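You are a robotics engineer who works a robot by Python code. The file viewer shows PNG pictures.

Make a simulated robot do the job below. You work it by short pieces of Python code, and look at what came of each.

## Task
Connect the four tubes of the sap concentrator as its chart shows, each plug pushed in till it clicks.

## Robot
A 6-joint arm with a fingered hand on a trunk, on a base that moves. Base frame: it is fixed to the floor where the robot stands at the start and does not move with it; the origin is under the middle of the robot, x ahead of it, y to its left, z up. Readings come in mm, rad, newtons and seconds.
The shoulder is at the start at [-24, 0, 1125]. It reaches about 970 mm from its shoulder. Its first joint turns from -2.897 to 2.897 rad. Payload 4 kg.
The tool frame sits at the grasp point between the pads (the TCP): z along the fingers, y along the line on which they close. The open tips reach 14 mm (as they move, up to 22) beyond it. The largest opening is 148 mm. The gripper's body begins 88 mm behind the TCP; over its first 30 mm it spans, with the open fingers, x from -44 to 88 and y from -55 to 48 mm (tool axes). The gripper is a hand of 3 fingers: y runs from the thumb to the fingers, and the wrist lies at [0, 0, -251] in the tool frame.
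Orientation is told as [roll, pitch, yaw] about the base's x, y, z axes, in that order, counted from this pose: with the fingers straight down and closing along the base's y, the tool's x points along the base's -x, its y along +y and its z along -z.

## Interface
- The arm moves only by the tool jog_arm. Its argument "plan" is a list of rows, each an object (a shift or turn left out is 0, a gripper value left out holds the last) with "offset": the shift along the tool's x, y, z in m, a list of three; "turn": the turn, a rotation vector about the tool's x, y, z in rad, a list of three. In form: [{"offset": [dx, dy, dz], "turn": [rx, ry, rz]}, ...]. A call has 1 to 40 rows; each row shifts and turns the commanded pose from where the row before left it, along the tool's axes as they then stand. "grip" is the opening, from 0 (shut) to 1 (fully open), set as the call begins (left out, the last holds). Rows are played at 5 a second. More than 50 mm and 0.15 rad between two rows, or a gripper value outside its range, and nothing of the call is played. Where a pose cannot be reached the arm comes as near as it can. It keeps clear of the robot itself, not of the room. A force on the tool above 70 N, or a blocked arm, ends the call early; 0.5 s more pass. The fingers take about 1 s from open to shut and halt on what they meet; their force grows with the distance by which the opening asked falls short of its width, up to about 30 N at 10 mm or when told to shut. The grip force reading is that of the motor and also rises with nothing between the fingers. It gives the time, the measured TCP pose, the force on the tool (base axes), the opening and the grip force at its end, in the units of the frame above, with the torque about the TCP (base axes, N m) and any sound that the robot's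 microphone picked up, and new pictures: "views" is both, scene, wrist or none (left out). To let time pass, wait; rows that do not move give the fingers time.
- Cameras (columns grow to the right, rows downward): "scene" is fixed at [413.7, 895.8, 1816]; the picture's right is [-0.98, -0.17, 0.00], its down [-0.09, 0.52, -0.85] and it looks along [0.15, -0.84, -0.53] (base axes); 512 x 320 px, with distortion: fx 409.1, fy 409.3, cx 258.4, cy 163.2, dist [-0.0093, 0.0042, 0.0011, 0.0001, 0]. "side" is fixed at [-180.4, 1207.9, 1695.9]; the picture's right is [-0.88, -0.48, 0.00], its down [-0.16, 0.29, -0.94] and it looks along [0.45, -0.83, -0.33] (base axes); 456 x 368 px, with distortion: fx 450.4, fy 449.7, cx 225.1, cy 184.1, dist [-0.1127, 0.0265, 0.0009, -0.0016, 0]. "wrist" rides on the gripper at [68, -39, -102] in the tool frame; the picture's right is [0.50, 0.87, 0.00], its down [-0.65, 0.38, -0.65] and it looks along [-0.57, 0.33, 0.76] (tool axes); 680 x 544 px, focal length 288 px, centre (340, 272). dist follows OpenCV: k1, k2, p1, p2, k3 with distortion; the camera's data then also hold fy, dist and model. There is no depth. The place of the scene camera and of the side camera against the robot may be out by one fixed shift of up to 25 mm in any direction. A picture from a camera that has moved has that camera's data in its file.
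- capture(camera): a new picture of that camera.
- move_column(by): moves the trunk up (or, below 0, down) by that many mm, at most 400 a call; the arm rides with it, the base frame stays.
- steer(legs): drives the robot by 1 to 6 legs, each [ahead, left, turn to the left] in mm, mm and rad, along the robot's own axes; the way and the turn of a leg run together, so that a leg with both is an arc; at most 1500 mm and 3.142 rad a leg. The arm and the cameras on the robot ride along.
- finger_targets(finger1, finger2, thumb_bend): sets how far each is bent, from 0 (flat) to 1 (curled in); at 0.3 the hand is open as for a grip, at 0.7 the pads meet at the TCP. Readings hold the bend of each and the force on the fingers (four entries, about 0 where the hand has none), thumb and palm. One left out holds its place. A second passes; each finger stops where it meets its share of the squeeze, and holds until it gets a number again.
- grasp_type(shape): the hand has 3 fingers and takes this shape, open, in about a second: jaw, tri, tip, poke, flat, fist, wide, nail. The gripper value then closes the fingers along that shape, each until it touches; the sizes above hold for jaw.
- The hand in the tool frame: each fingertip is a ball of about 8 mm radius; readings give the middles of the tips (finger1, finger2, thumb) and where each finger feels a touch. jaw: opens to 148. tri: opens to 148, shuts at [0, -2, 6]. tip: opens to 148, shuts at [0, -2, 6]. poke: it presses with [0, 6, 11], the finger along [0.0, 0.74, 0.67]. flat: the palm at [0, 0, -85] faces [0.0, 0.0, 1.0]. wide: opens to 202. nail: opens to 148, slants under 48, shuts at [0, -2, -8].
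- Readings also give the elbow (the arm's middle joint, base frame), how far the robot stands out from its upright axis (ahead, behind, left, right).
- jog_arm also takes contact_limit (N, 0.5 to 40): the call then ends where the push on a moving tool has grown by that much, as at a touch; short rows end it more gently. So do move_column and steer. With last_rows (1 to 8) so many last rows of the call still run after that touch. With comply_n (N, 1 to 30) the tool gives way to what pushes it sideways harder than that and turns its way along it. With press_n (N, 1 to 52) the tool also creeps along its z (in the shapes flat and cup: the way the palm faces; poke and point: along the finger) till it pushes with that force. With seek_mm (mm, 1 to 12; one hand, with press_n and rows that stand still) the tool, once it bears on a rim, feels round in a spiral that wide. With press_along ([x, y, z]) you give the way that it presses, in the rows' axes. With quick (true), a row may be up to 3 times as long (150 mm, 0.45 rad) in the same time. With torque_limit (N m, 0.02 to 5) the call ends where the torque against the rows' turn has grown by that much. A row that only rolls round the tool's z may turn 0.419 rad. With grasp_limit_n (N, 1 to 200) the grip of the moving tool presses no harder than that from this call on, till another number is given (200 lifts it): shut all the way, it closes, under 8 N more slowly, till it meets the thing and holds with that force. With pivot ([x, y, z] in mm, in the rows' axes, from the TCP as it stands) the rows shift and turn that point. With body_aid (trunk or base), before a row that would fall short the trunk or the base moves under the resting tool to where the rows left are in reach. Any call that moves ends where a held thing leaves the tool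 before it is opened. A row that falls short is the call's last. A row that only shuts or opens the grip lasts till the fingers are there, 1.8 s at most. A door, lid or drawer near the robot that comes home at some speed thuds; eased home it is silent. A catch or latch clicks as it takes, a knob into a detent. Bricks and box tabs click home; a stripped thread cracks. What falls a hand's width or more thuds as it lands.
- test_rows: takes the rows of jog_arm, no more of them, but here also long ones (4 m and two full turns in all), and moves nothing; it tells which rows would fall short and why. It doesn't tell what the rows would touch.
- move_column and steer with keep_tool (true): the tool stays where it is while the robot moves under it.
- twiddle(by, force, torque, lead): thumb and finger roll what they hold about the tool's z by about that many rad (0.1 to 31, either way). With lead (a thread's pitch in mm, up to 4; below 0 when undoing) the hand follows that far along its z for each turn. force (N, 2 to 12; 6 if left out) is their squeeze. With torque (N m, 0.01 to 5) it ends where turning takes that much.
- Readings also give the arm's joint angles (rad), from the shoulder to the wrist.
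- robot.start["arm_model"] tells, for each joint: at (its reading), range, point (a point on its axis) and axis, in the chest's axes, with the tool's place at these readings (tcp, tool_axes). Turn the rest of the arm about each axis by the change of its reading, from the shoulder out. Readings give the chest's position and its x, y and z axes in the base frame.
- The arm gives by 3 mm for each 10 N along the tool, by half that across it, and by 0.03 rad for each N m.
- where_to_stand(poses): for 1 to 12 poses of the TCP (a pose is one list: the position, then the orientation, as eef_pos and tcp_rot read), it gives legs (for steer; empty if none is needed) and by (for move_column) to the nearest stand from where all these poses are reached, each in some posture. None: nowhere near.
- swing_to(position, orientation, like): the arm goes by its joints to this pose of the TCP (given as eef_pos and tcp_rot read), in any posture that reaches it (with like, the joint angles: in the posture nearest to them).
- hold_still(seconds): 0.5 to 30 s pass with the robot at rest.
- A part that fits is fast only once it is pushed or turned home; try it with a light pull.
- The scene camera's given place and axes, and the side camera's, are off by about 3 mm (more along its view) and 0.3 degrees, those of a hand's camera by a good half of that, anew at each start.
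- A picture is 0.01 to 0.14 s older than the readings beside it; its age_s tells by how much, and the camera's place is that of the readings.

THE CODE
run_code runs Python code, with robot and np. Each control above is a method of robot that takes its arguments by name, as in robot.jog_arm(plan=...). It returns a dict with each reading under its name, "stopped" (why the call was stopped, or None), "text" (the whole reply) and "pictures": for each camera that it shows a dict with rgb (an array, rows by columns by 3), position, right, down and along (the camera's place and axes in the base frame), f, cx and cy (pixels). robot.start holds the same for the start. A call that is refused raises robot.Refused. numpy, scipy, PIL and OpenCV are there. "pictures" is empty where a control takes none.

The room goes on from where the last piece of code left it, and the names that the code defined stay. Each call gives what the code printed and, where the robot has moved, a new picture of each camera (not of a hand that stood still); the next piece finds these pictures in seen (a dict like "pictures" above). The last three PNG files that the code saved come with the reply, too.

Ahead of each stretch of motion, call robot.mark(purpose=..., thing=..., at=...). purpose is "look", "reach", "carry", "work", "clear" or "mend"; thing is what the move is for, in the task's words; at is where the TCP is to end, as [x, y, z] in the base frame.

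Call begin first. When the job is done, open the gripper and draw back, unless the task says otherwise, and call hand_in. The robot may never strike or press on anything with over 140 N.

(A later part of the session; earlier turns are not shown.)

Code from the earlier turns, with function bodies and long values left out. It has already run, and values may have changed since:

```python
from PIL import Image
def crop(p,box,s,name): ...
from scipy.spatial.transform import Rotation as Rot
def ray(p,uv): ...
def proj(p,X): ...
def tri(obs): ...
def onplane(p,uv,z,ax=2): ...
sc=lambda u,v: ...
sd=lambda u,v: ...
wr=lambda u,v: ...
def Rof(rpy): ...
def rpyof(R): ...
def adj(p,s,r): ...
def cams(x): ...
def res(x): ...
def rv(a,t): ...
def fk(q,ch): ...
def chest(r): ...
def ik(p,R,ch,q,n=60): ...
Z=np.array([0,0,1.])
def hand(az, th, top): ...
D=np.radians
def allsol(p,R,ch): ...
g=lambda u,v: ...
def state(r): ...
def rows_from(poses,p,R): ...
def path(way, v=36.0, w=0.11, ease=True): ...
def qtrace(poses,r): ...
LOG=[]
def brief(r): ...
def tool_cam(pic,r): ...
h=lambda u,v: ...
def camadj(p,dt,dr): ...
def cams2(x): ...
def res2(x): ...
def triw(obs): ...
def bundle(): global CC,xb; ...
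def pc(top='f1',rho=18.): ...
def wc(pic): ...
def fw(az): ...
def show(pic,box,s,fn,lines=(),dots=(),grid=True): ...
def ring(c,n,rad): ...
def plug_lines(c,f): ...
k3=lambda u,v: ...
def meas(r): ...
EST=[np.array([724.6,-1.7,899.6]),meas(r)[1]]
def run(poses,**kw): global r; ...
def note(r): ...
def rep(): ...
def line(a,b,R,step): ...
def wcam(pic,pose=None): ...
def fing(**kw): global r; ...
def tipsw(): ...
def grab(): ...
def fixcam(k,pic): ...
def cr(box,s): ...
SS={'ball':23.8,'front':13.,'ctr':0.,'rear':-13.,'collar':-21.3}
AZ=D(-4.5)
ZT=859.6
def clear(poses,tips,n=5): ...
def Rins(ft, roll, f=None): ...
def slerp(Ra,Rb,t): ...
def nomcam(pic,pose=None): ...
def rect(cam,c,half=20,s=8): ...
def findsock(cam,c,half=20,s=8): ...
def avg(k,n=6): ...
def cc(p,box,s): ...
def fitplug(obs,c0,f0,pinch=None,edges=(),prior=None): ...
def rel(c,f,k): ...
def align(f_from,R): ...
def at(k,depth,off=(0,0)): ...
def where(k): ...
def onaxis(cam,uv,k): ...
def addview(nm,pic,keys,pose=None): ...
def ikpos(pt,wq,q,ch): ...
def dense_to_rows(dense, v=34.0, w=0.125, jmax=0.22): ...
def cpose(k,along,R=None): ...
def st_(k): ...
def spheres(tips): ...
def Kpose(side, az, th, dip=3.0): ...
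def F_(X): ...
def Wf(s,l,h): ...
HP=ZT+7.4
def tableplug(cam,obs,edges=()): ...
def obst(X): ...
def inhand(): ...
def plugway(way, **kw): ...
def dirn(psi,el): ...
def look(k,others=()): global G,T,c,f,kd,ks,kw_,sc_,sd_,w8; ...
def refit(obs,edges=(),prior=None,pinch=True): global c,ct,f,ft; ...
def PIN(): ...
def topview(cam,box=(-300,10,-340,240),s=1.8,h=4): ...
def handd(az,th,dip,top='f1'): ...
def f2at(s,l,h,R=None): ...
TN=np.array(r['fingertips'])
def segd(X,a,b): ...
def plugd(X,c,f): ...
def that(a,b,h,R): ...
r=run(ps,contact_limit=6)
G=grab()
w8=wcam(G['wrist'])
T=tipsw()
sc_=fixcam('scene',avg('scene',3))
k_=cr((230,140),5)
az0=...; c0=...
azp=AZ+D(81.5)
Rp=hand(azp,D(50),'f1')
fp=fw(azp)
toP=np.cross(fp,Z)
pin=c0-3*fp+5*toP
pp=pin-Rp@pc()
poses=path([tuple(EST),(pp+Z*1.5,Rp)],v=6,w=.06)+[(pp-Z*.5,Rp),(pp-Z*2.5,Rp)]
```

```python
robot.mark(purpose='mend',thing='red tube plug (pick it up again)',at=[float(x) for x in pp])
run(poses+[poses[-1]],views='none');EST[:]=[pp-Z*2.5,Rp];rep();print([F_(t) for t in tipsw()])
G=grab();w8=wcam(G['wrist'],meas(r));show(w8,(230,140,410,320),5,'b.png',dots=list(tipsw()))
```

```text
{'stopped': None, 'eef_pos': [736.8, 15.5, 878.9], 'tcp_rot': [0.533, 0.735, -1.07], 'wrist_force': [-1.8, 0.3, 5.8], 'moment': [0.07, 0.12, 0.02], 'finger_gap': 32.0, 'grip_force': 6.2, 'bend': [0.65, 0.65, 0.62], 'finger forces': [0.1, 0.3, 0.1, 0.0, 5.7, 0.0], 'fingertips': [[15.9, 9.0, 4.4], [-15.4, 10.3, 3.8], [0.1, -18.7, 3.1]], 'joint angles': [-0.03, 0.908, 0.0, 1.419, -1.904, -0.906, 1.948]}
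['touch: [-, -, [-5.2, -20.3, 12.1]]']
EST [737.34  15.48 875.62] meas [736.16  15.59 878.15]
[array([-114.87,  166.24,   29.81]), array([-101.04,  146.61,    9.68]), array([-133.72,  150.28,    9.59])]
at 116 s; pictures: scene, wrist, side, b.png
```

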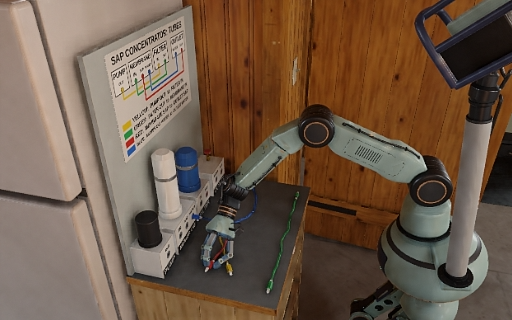

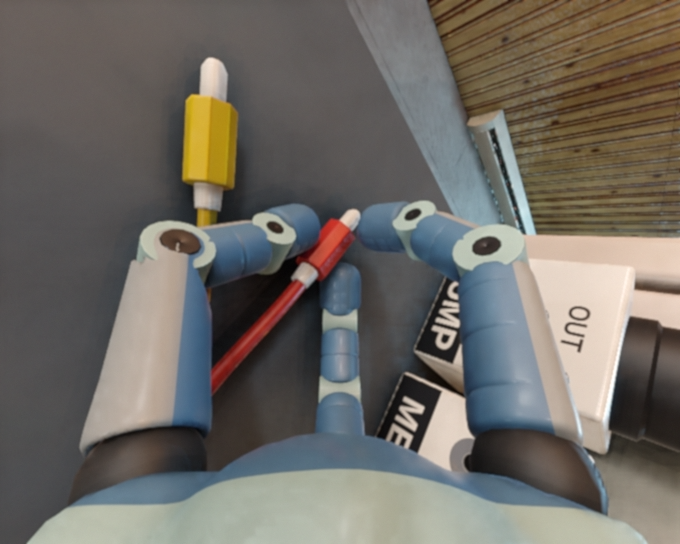

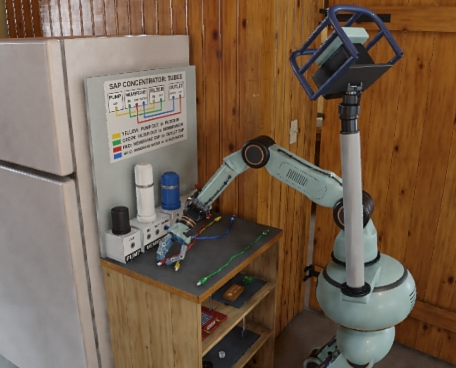

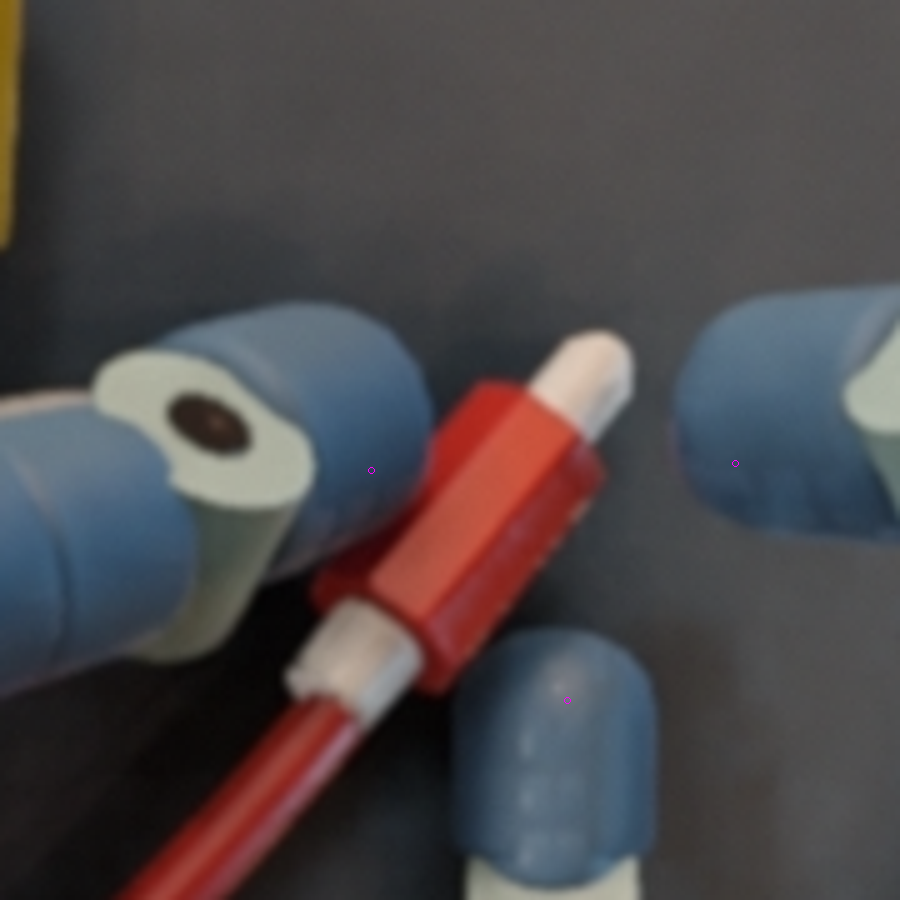

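```python
c0,az0=tableplug(w8,[(k_(597,368),'ball'),(k_(325,697),'collar')],edges=[(k_(605,482),7.4),(k_(440,695),7.4),(k_(478,383),7.4)])
T=tipsw();print('along',(T[1:]-c0)@fw(az0),'across',(T[1:]-c0)@np.cross(fw(az0),Z))
show(w8,(230,140,410,320),5,'b.png',plug_lines(c0,fw(az0)),dots=list(T))
```

```text
plug [-120.88  153.      7.4 ] heading off the panel normal 80.9 res [ 0.49 -0.79 -0.36  0.63 -0.03  0.35  0.41  0.88]
along [-3.18 -4.72] across [ 20.6  -12.25]
at 116 s; pictures: b.png
```

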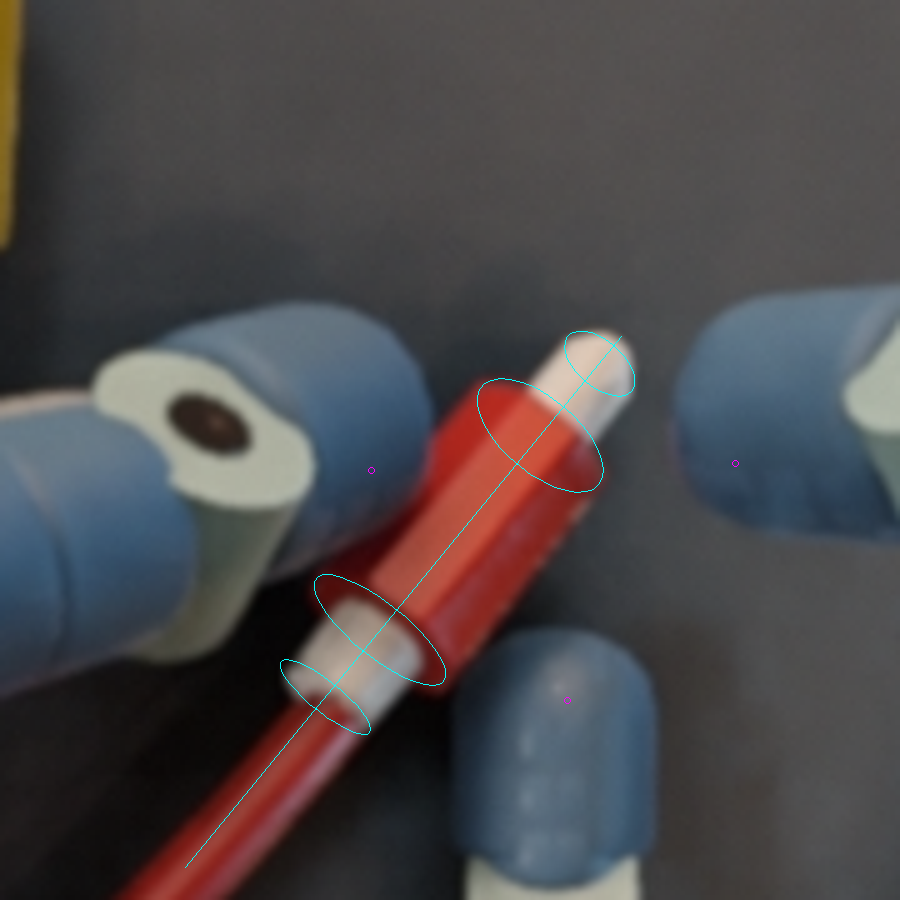

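```python
for i,x in enumerate(LOG):
    try:
        pm=meas(x);t=np.array(x['fingertips'])@pm[1].T+pm[0]
        if t[:,2].min()<ZT+14 or i>len(LOG)-22: print(i,round(x['clock'],1) if 'clock' in x else '',np.round(t[1:,2]-ZT,1),x['wrist_force'],x['bend'],x['finger forces'],x['fingertips'][1:])
    except Exception as e: print(i,e)
```

```text
2 12.1 [8.3 9.6] [1.0, -0.5, 0.8] [0.62, 0.62, 0.61] [0.1, 0.1, 0.0, 0.0, 1.0, 0.0] [[-20.4, 11.3, 6.1], [-0.3, -22.5, 4.7]]
3 13.4 [21.6 13.8] [2.7, -0.5, 3.9] [0.73, 0.71, 0.66] [0.0, 6.4, 0.1, 0.1, 0.0, 0.0] [[-3.9, 10.2, 3.1], [-0.3, -13.1, 4.5]]
4 15.0 [10.4 10.5] [-0.1, 1.5, 0.3] [0.62, 0.62, 0.61] [0.0, 0.1, 0.0, 0.0, 0.1, 0.1] [[-20.4, 11.2, 6.2], [-0.2, -23.3, 5.9]]
5 17.0 [8.8 9.8] [-3.2, 0.0, 13.6] [0.62, 0.62, 0.62] [0.0, 1.6, 0.0, 0.0, 12.3, 0.0] [[-19.8, 11.6, 5.2], [-0.1, -21.1, 4.7]]
6 18.0 [7.4 9.1] [-0.9, -2.4, 11.1] [0.62, 0.62, 0.7] [0.0, 4.9, 0.0, 0.1, 5.8, 0.0] [[-19.8, 12.8, 5.9], [-0.8, -10.9, 9.0]]
7 19.0 [ 9.2 12.5] [0.7, -1.7, 6.8] [0.62, 0.62, 0.69] [0.0, 12.6, 0.0, 0.0, 6.0, 0.1] [[-14.8, 15.2, 9.0], [0.0, -7.9, 5.1]]
39 68.7 [104.  107.9] [-0.7, 0.8, -0.3] [0.91, 0.57, 0.62] [0.0, 0.0, 0.0, 0.1, 0.1, 0.1] [[-28.4, 15.6, 6.2], [-0.8, -23.6, 6.2]]
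40 71.4 [10.3 22.8] [-0.4, 0.7, 0.3] [1.0, 0.57, 0.63] [0.1, 0.1, 0.0, 0.1, 0.0, 0.0] [[-28.4, 15.6, 6.2], [0.1, -15.8, -1.1]]
41 73.1 [ 9.5 22. ] [0.4, -0.8, 0.4] [1.0, 0.57, 0.63] [0.0, 0.1, 0.0, 0.0, 0.1, 0.0] [[-28.4, 15.6, 6.2], [0.1, -15.8, -1.1]]
42 75.2 [27.9 35. ] [0.3, -0.3, -0.6] [1.0, 0.57, 0.63] [0.0, 0.0, 0.0, 0.0, 0.1, 0.1] [[-28.4, 15.6, 6.2], [0.1, -15.8, -1.1]]
43 76.1 [28.6 35.8] [-0.4, -0.3, 0.1] [0.91, 0.58, 0.67] [0.0, 0.1, 0.0, 0.0, 0.1, 0.0] [[-26.0, 15.8, 6.0], [-0.1, -8.8, 0.6]]
44 77.6 [ 9.7 19.3] [0.4, -1.5, 0.7] [0.91, 0.58, 0.67] [0.1, 0.5, 0.0, 0.0, 0.1, 0.1] [[-26.9, 15.5, 7.5], [-0.8, -7.8, -0.3]]
45 79.8 [10.7 16. ] [-0.1, -0.2, 0.0] [0.91, 0.58, 0.67] [0.0, 0.0, 0.0, 0.0, 0.0, 0.1] [[-26.5, 15.4, 6.0], [-0.9, -9.1, 0.2]]
46 82.7 [10.7 12.6] [-1.4, 0.9, 11.6] [0.91, 0.58, 0.67] [0.1, 12.0, 0.0, 0.1, 0.0, 0.1] [[-24.1, 14.8, 6.4], [-0.9, -9.1, 0.2]]
47 84.0 [10.6 15. ] [0.8, -3.5, 9.2] [0.91, 0.58, 0.64] [0.1, 7.5, 0.0, 0.0, 0.0, 0.1] [[-24.8, 14.4, 7.0], [-0.3, -9.5, -6.3]]
48 85.3 [ 9.7 12.4] [2.2, 0.3, 8.9] [0.91, 0.61, 0.68] [0.0, 6.0, 0.0, 0.1, 4.6, 0.1] [[-20.2, 14.9, 7.2], [0.3, -6.0, -3.1]]
49 90.0 [10.2 11.4] [3.3, 1.8, 8.5] [0.91, 0.61, 0.7] [0.0, 9.4, 0.1, 0.1, 18.1, 0.1] [[-15.5, 17.9, 10.6], [-0.3, -3.6, -0.3]]
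50 91.8 [47.5 66.6] [0.8, -0.2, -0.3] [0.91, 0.6, 0.74] [0.0, 10.4, 0.1, 0.0, 16.9, 0.0] [[-21.6, 8.4, 11.0], [0.1, 4.4, -7.7]]
51 93.9 [55.4 71.6] [-0.1, -1.3, -0.1] [0.91, 0.6, 0.73] [0.1, 10.2, 0.1, 0.1, 11.1, 0.1] [[-23.7, 7.5, 10.8], [-0.1, 1.2, -3.5]]
52 97.5 [61.2 69.2] [0.3, 0.0, 0.8] [0.91, 0.68, 0.74] [0.0, 0.0, 0.0, 0.0, 0.0, 0.0] [[-9.9, 5.1, 7.3], [0.9, 2.4, -3.1]]
53 100.9 [32.5 43. ] [0.8, -0.2, -0.3] [0.62, 0.62, 0.62] [0.0, 0.0, 0.0, 0.0, 0.0, 0.1] [[-21.3, 12.1, 6.1], [-0.1, -22.6, 5.9]]
54 102.8 [15.7 25.5] [-0.4, 0.7, 0.3] [0.62, 0.61, 0.62] [0.0, 0.3, 0.0, 0.0, 0.0, 0.1] [[-20.7, 10.9, 5.6], [-0.1, -22.6, 5.9]]
55 106.2 [11.7 18.2] [0.9, 0.7, 0.4] [0.62, 0.61, 0.62] [0.0, 0.3, 0.0, 0.0, 0.2, 0.0] [[-20.8, 12.7, 6.4], [-0.1, -22.6, 5.9]]
56 108.6 [32.3 32.5] [1.0, -0.1, -0.7] [0.62, 0.61, 0.62] [0.0, 0.1, 0.1, 0.0, 0.0, 0.1] [[-20.3, 11.9, 5.9], [-0.1, -22.6, 5.9]]
57 110.3 [23.9 24.1] [-0.3, 0.8, -0.6] [0.62, 0.61, 0.62] [0.1, 0.1, 0.0, 0.0, 0.0, 0.0] [[-20.3, 11.9, 5.9], [-0.1, -22.6, 5.9]]
58 113.1 [12.3 12.7] [-0.3, 0.0, -1.1] [0.62, 0.61, 0.62] [0.0, 0.0, 0.0, 0.0, 0.1, 0.1] [[-20.3, 11.9, 5.9], [-0.1, -22.6, 5.9]]
59 115.6 [9.7 9.6] [-1.8, 0.3, 5.8] [0.65, 0.65, 0.62] [0.1, 0.3, 0.1, 0.0, 5.7, 0.0] [[-15.4, 10.3, 3.8], [0.1, -18.7, 3.1]]
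at 116 s; pictures: none, as the robot has not moved
```

```python
mid=pp-Z*2.5+Rp@pc();Rq=handd(azp,D(50),2.0);pq=mid-Z*1.5-Rq@pc()
run([(pq,Rq),(pq,Rq)],views='none');EST[:]=[pq,Rq]
def tp():
    print(np.round([F_(t) for t in tipsw()],1).tolist(),r['wrist_force'],r['bend'],r['finger forces'],r['fingertips'],note(r))
tp()
fing(finger1=.62,thumb_bend=.70);tp()
G=grab();w8=wcam(G['wrist'],meas(r));show(w8,(230,140,410,320),5,'b.png',dots=list(tipsw()))
```

```text
[[-112.8, 169.1, 31.5], [-99.9, 146.0, 8.7], [-132.9, 150.2, 9.0]] [0.0, 0.7, 9.1] [0.63, 0.65, 0.63] [0.0, 3.4, 0.1, 0.0, 5.9, 0.0] [[19.2, 11.2, 5.8], [-15.7, 10.7, 4.0], [-0.1, -18.7, 3.8]] ['touch: [-, [-22.4, 8.7, 10.0], [-4.7, -19.2, 13.3]]']
[[-112.0, 169.0, 32.0], [-98.9, 145.9, 8.8], [-123.9, 152.6, 9.3]] [-2.0, -0.9, 8.9] [0.62, 0.65, 0.7] [0.1, 3.9, 0.1, 0.0, 6.0, 0.1] [[20.1, 12.1, 6.1], [-15.1, 11.6, 4.6], [-0.9, -9.9, 7.0]] ['mean force: [-1.94, -0.83, 8.31]', 'touch: [-, [-20.9, 10.1, 9.1], [-4.8, -11.3, 14.3]]']
at 117 s; pictures: scene, wrist, side, b.png
```

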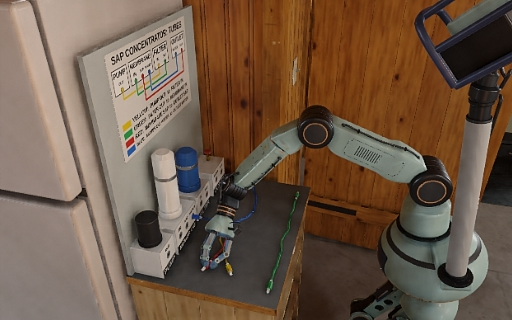

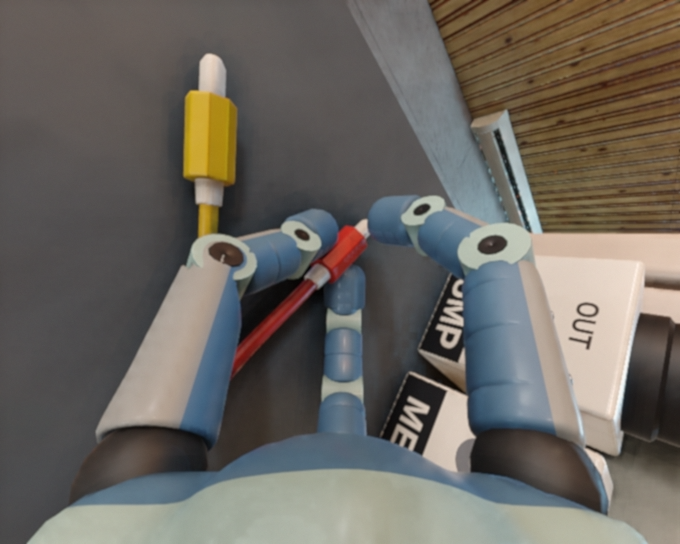

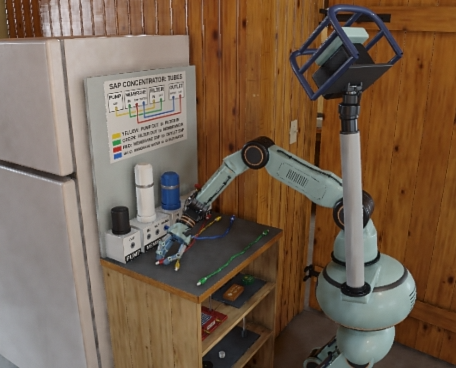

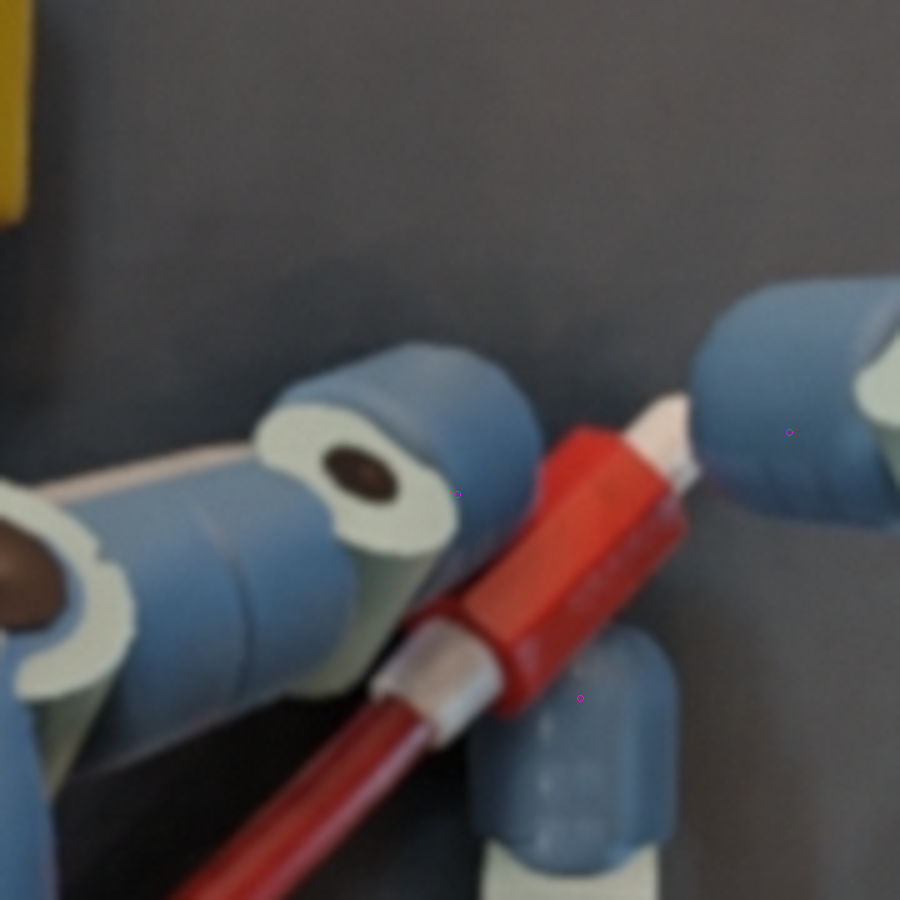

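```python
fing(finger2=.69,thumb_bend=.75);tp()
G=grab();w8=wcam(G['wrist'],meas(r));show(w8,(230,140,410,320),5,'b.png',dots=list(tipsw()))
```

```text
[[-110.4, 169.9, 31.5], [-94.8, 151.5, 8.0], [-117.6, 151.4, 14.7]] [0.0, -0.9, 6.1] [0.62, 0.63, 0.69] [0.1, 15.5, 0.0, 0.0, 8.6, 0.1] [[20.1, 12.1, 6.1], [-13.4, 14.5, 8.6], [0.1, -3.9, 2.0]] ['mean force: [-1.24, -1.35, 7.49]', 'touch: [-, [-15.4, 13.1, 10.4], [-2.4, 0.3, 4.4]]']
at 118 s; pictures: scene, wrist, side, b.png
```

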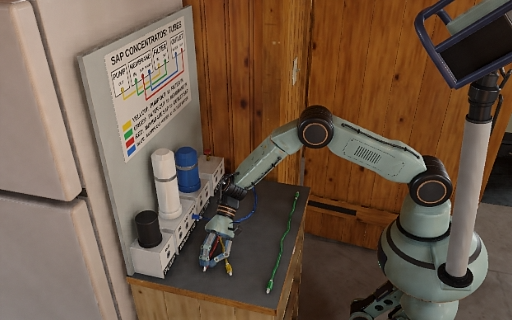

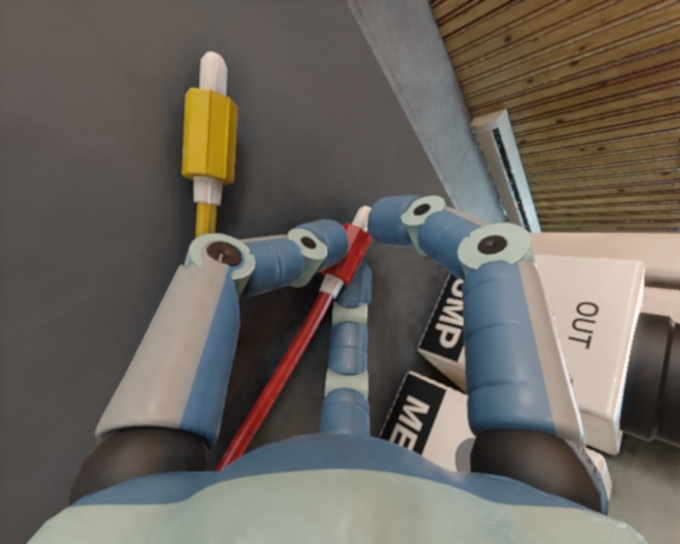

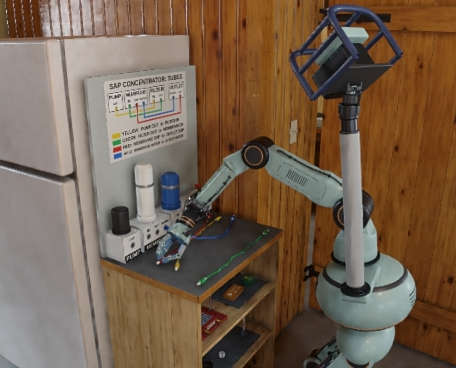

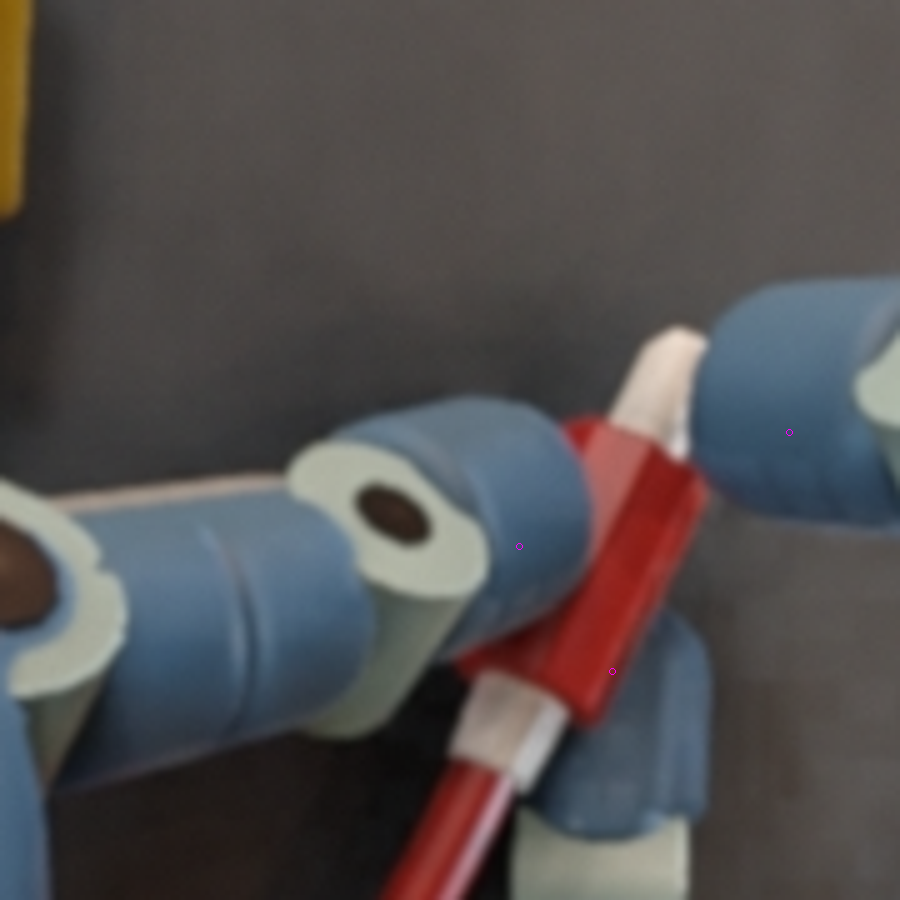

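```python
G=grab();G['scene']=avg('scene',4);G['side']=avg('side',4);w8=wcam(G['wrist'],meas(r));T=tipsw();sc_,sd_=fixcam('scene',G['scene']),fixcam('side',G['side'])
c0,az0=tableplug(w8,[(k_(678,362),'ball'),(k_(485,772),'collar')])
c,f=c0,fw(az0)
out=[]
for cam,hw,s_,fn in((w8,60,8,'a.png'),(sc_,14,30,'b.png'),(sd_,14,30,'c.png')):
    u,v=proj(cam,c)[0].round().astype(int);box=(u-hw,v-hw,u+hw,v+hw);out.append(cr(box,s_))
    show(cam,box,s_,fn,plug_lines(c,f),list(T[1:]))
kw_,ks,kd=out
```

```text
scene 0.7995869954427083
side 0.8142599478769387
plug [-104.7   157.15    7.4 ] heading off the panel normal 96.0 res [-1.77  1.82  1.08 -1.79  0.  ]
at 119 s; pictures: a.png, b.png, c.png
```

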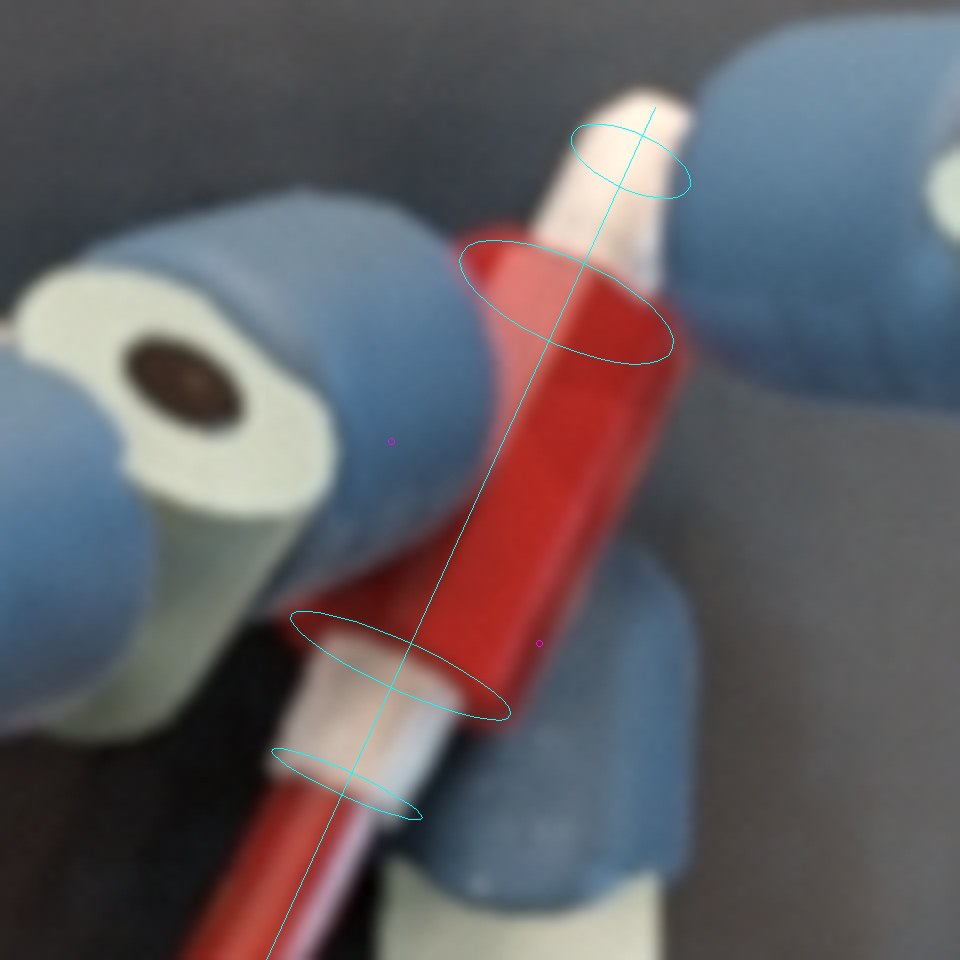

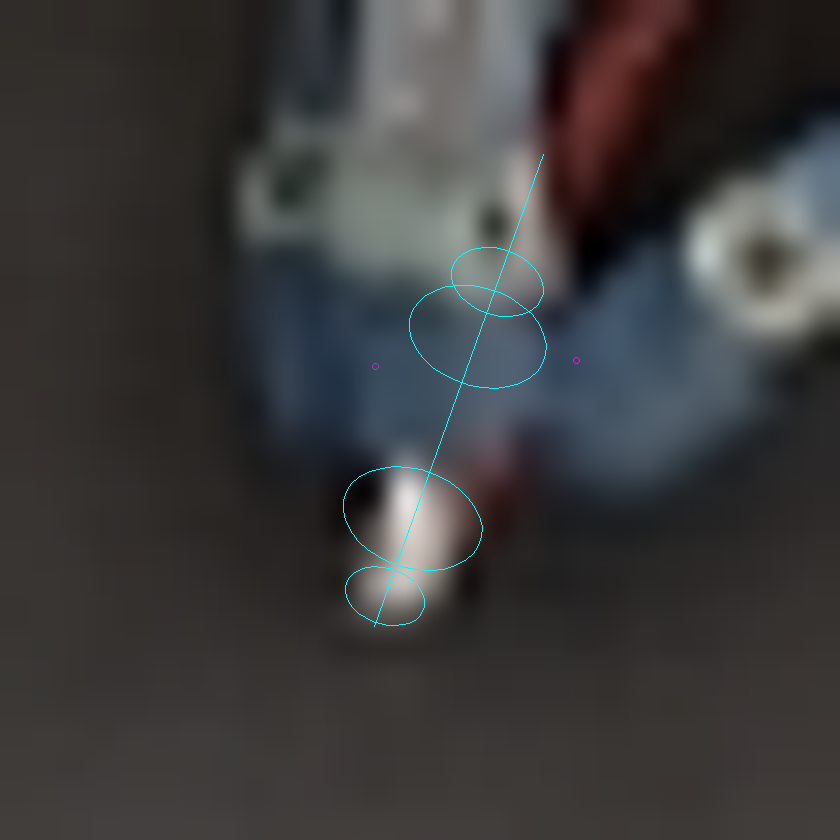

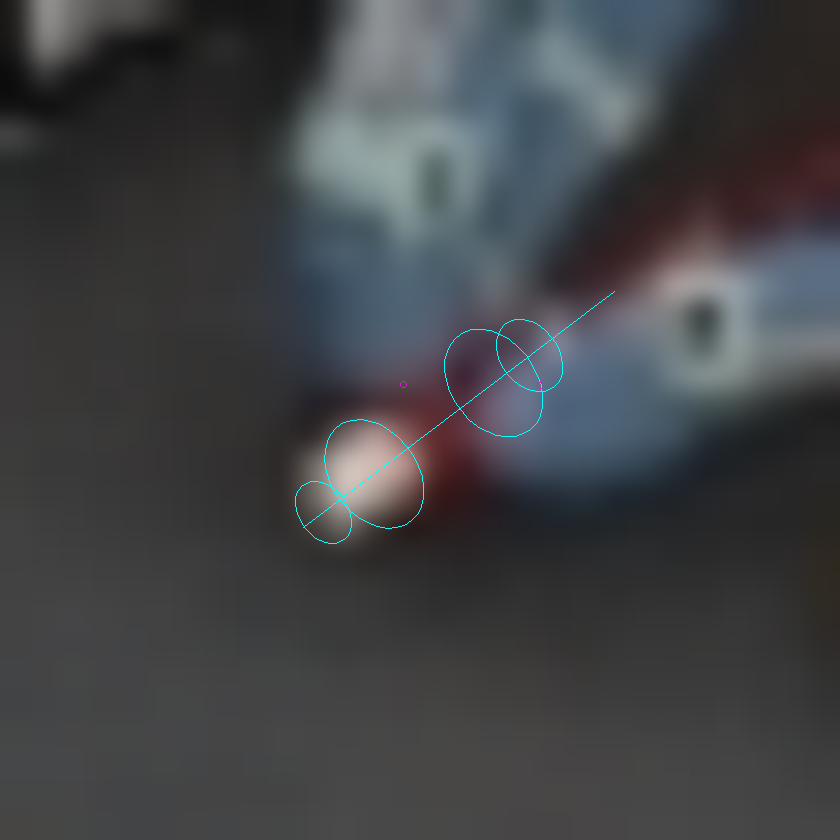

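```python
SIDE='L'
ESTsave=list(EST);EST[:]=list(meas(r))
refit([(w8,kw_(637,152),'ball',.6),(w8,kw_(332,795),'collar',.6),(w8,kw_(572,290),'front',1.),(sc_,ks(405,570),'ball',.5),(sd_,kd(350,485),'ball',.5)],edges=[(w8,kw_(690,365),7.4,.4),(w8,kw_(515,728),7.4,.4),(w8,kw_(275,620),7.4,.4),(w8,kw_(455,240),7.4,.4)])
print(F_(c));EST[:]=ESTsave
sdv=topview(sc_);Image.fromarray(sdv).save('a.png');Image.fromarray(topview(sd_)).save('b.png')
```

```text
plug [746.25  19.18 870.23] az 91.1 el 0.9 sd [0.6  0.3  0.74] [1.36 1.66] res [ 0.68 -0.07  0.64  0.07 -0.13  0.98  0.32 -0.29 -0.36  0.14  1.34  0.15 -0.53  0.29  1.25  0.42  0.47 -0.49]
tool [-4.06  4.82  8.9 ] [0.67 0.1  0.74] along [-5.49 -3.18] off-chord 0.9
[-107.28  155.71   10.63]
at 119 s; pictures: a.png, b.png
```

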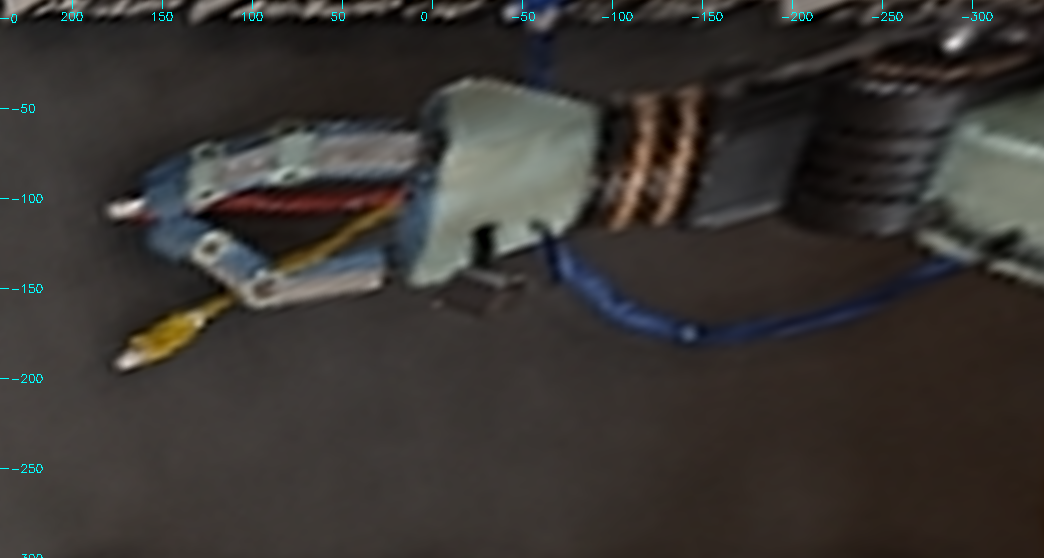

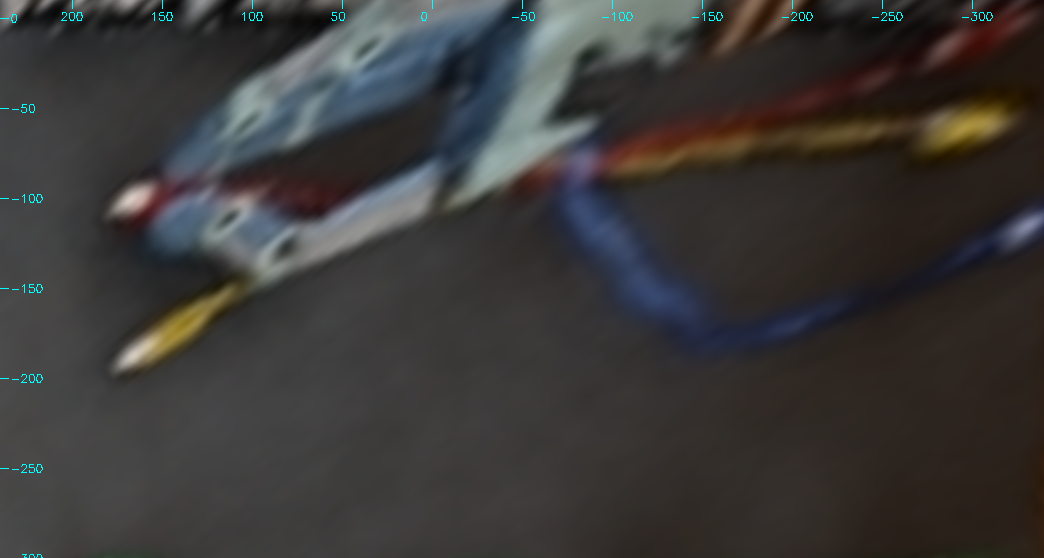

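```python
p0,R0=EST
tgt=p0+Z*48
robot.mark(purpose='carry',thing='red tube plug',at=[float(x) for x in tgt])
run([(p0+Z*h,R0) for h in (3,7,13,22,32,42,48,48)]);tp();rep()
def snap3(off=0):
    global G,w8,T,sc_,sd_,c,f,kw_,ks,kd
    G=grab();G['scene']=avg('scene',3);G['side']=avg('side',3);w8=wcam(G['wrist']);T=tipsw();sc_,sd_=fixcam('scene',G['scene']),fixcam('side',G['side'])
    c,f=inhand();out=[]
    for cam,hw,s_,fn in((w8,60,8,'a.png'),(sc_,14,30,'b.png'),(sd_,14,30,'c.png')):
        u,v=proj(cam,c+f*off)[0].round().astype(int);box=(u-hw,v-hw,u+hw,v+hw);out.append(cr(box,s_))
        show(cam,box,s_,fn,plug_lines(c,f),list(PIN()))
    kw_,ks,kd=out
snap3()
```

```text
[[-99.7, 158.5, 80.0], [-103.8, 147.7, 44.2], [-118.1, 156.5, 62.1]] [-0.7, 0.9, -0.7] [0.62, 0.62, 0.69] [0.0, 6.6, 0.0, 0.1, 6.6, 0.0] [[20.1, 12.1, 6.1], [-17.4, 11.0, 8.9], [0.6, -4.5, 2.7]] ['touch: [-, [-15.2, 9.1, 8.2], [-4.3, -1.0, 5.2]]']
{'stopped': None, 'eef_pos': [737.6, 15.7, 922.4], 'tcp_rot': [0.506, 0.75, -1.087], 'wrist_force': [-0.7, 0.9, -0.7], 'moment': [0.0, 0.02, -0.01], 'finger_gap': 11.2, 'grip_force': 6.5, 'bend': [0.62, 0.62, 0.69], 'finger forces': [0.0, 6.6, 0.0, 0.1, 6.6, 0.0], 'fingertips': [[20.1, 12.1, 6.1], [-17.4, 11.0, 8.9], [0.6, -4.5, 2.7]], 'joint angles': [-0.028, 0.831, 0.0, 1.421, -1.97, -0.944, 2.061]}
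['touch: [-, [-15.2, 9.1, 8.2], [-4.3, -1.0, 5.2]]']
EST [737.72  15.62 922.22] meas [737.76  16.12 922.46]
scene 0.8511027018229167
side 0.8605370423340961
at 120 s; pictures: scene, wrist, side, a.png, b.png, c.png
```

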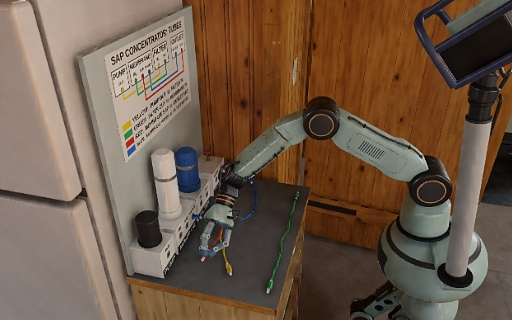

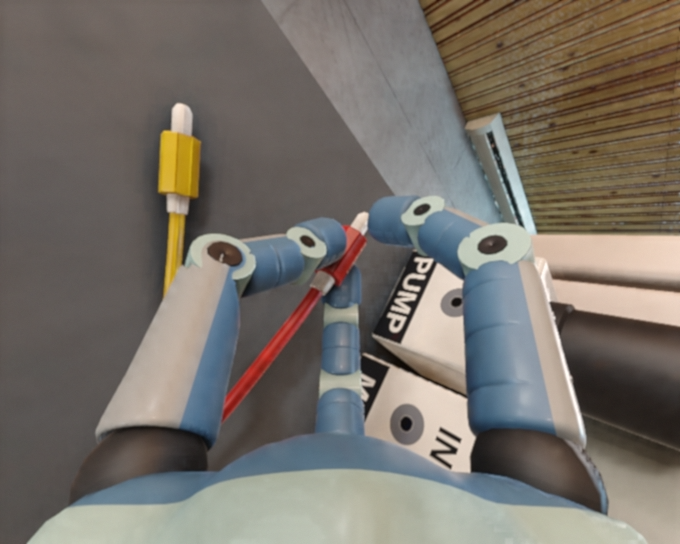

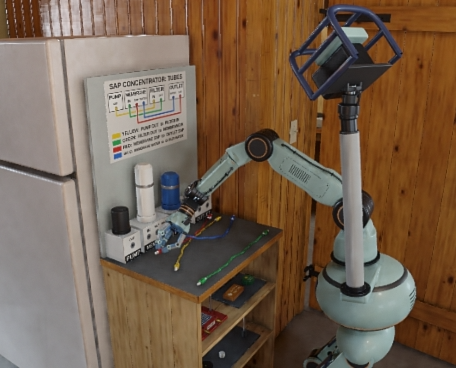

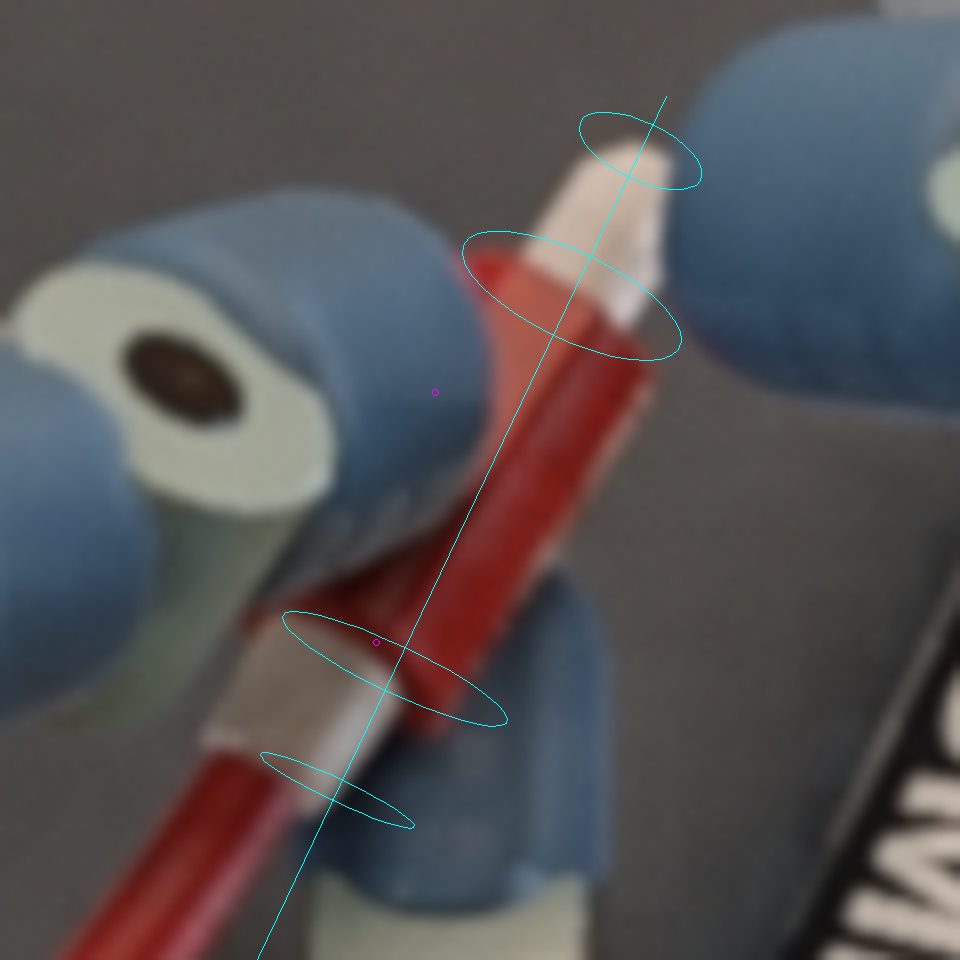

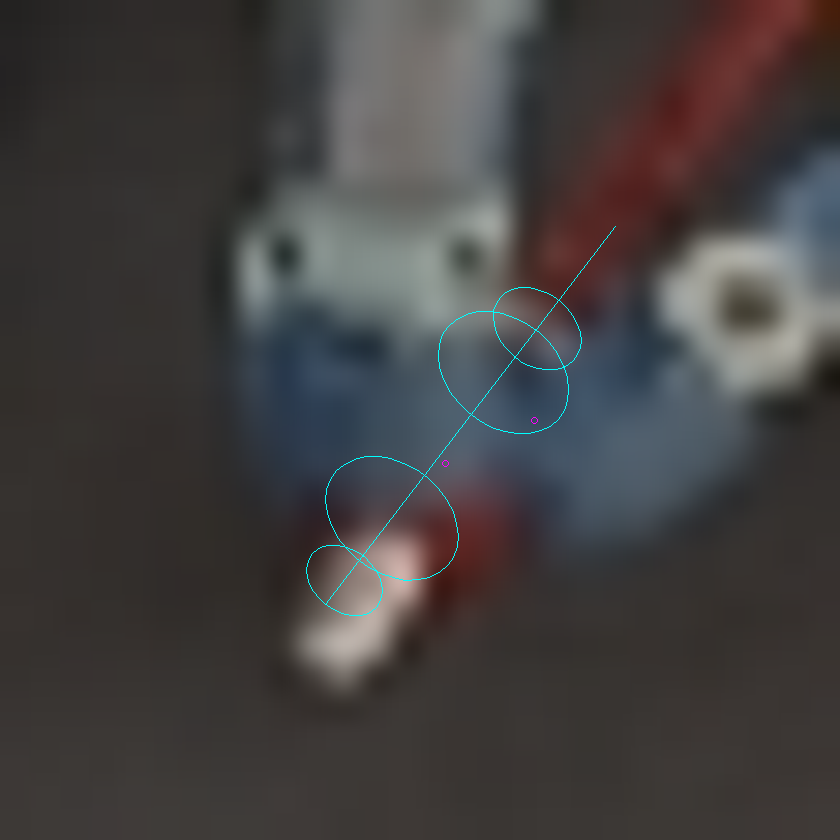

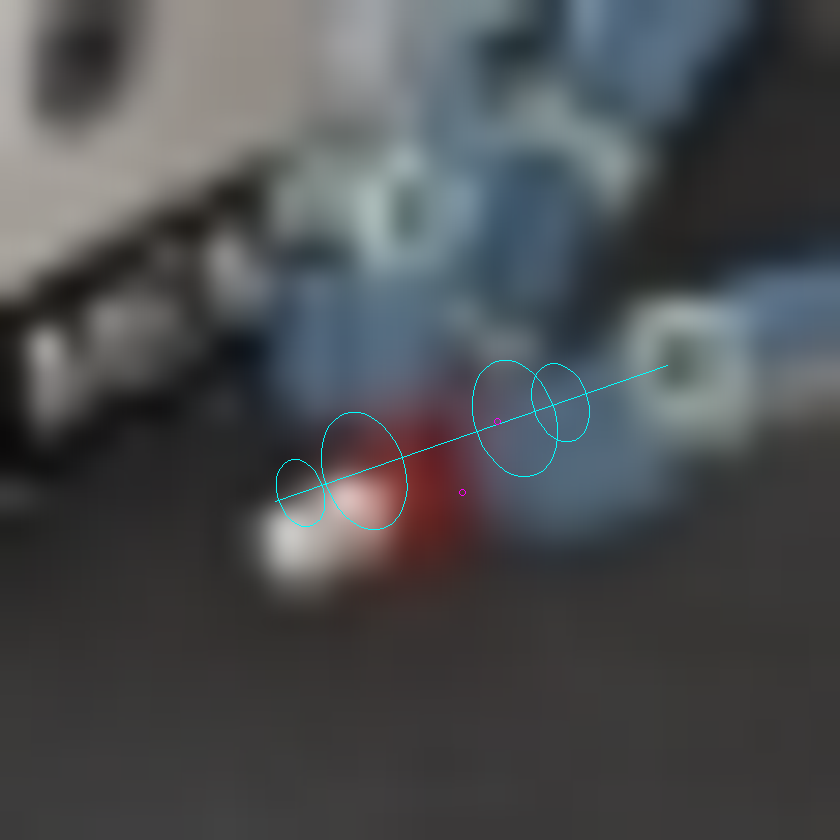

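```python
import types,dis
used={}
def names(co):
    s=set(i.argval for i in dis.get_instructions(co) if i.opname=='LOAD_GLOBAL')
    for k in co.co_consts:
        if isinstance(k,types.CodeType):s|=names(k)
    return s
for k,v in list(globals().items()):
    if isinstance(v,types.FunctionType) and v.__module__==run.__module__:
        for n in names(v.__code__):
            if n in globals() and not isinstance(globals()[n],(types.FunctionType,types.ModuleType,type)):used.setdefault(n,[]).append(k)
for k,v in used.items():print(k,v)
```

```text
P ['sc', 'sd', 'wr', 'cams']
R0 ['Rof', 'rpyof']
pts ['res']
known ['res', 'res2']
use ['res']
name ['res']
Rc0 ['fk']
q0 ['fk']
AX ['fk']
PT ['fk']
Tc0 ['fk']
Z ['hand', 'ring', 'fitplug', 'Rins', 'rect', 'findsock', 'at', 'Kpose', 'dirn', 'plugd']
JI ['state']
LOG ['run', 'fing']
robot ['run', 'fing', 'grab', 'avg']
EST ['run', 'rep', 'wcam', 'nomcam', 'inhand', 'plugway', 'refit']
r ['run', 'rep', 'fing', 'tipsw', 'tp', 'where', 'st_']
V ['cams2', 'bundle', 'addview']
OBS ['res2', 'bundle', 'addview']
W ['bundle', 'rel', 'at', 'onaxis', 'addview', 'cpose', 'st_', 'F_', 'Wf', '_obst0', 'look', 'topview']
CC ['bundle', 'fixcam']
xb ['bundle', 'wc', 'wcam']
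TOP ['pc']
TR ['plug_lines']
BR ['plug_lines']
TL ['plug_lines']
BL ['plug_lines']
CAMP ['wcam', 'nomcam']
CAMB ['wcam', 'nomcam']
SS ['fitplug', 'tableplug']
DIRS ['spheres']
TUBES ['obst']
N ['Rins', 'rel', 'align', 'at', 'where', 'onaxis', 'cpose', '_obst0', 'look', 'topview']
Lf ['rect', 'findsock', 'rel', 'at', 'where', '_obst0', 'topview']
Ri ['at']
ct ['at', 'where', 'inhand', 'plugway', 'refit']
ft ['where', 'inhand', 'refit']
Bf ['onaxis', 'addview', 'st_', 'F_', 'Wf', 'look']
Rc ['cpose']
TK ['Kpose']
D ['Kpose', 'dirn', 'handd']
ZT ['F_', 'Wf', '_obst0', 'topview', 'that']
Rk ['f2at']
TN ['f2at', 'that']
AZ ['tableplug', 'dirn']
HP ['tableplug']
PLUGGED ['_obst0']
sd_ ['look', 'snap3']
sc_ ['look', 'snap3']
G ['look', 'snap3']
f ['look', 'refit', 'snap3']
c ['look', 'refit', 'snap3']
T ['look', 'PIN']
w8 ['look', 'snap3']
SIDE ['PIN']
fr ['that']
lr ['that']
rc ['that']
at 120 s; pictures: none, as the robot has not moved
```

```python
R0=np.diag([-1.,1,-1])
pm,Rm=meas(r);print(pm,tgt,np.degrees(Rot.from_matrix(Rm.T@Rq).magnitude()))
EST[:]=[tgt+.3*(pm-tgt),Rot.from_matrix(np.array([Rq,Rm])).mean([.7,.3]).as_matrix()]
tp();snap3()
```

```text
[737.76  16.12 922.46] [737.7   15.4  922.12] 0.2156119324608198
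[[-111.7, 171.4, 77.0], [-97.8, 150.1, 49.2], [-119.6, 153.6, 59.9]] [-0.7, 0.9, -0.7] [0.62, 0.62, 0.69] [0.0, 6.6, 0.0, 0.1, 6.6, 0.0] [[20.1, 12.1, 6.1], [-17.4, 11.0, 8.9], [0.6, -4.5, 2.7]] ['touch: [-, [-15.2, 9.1, 8.2], [-4.3, -1.0, 5.2]]']
scene 0.798065185546875
side 0.8104818204932621
at 124 s; pictures: a.png, b.png, c.png
```

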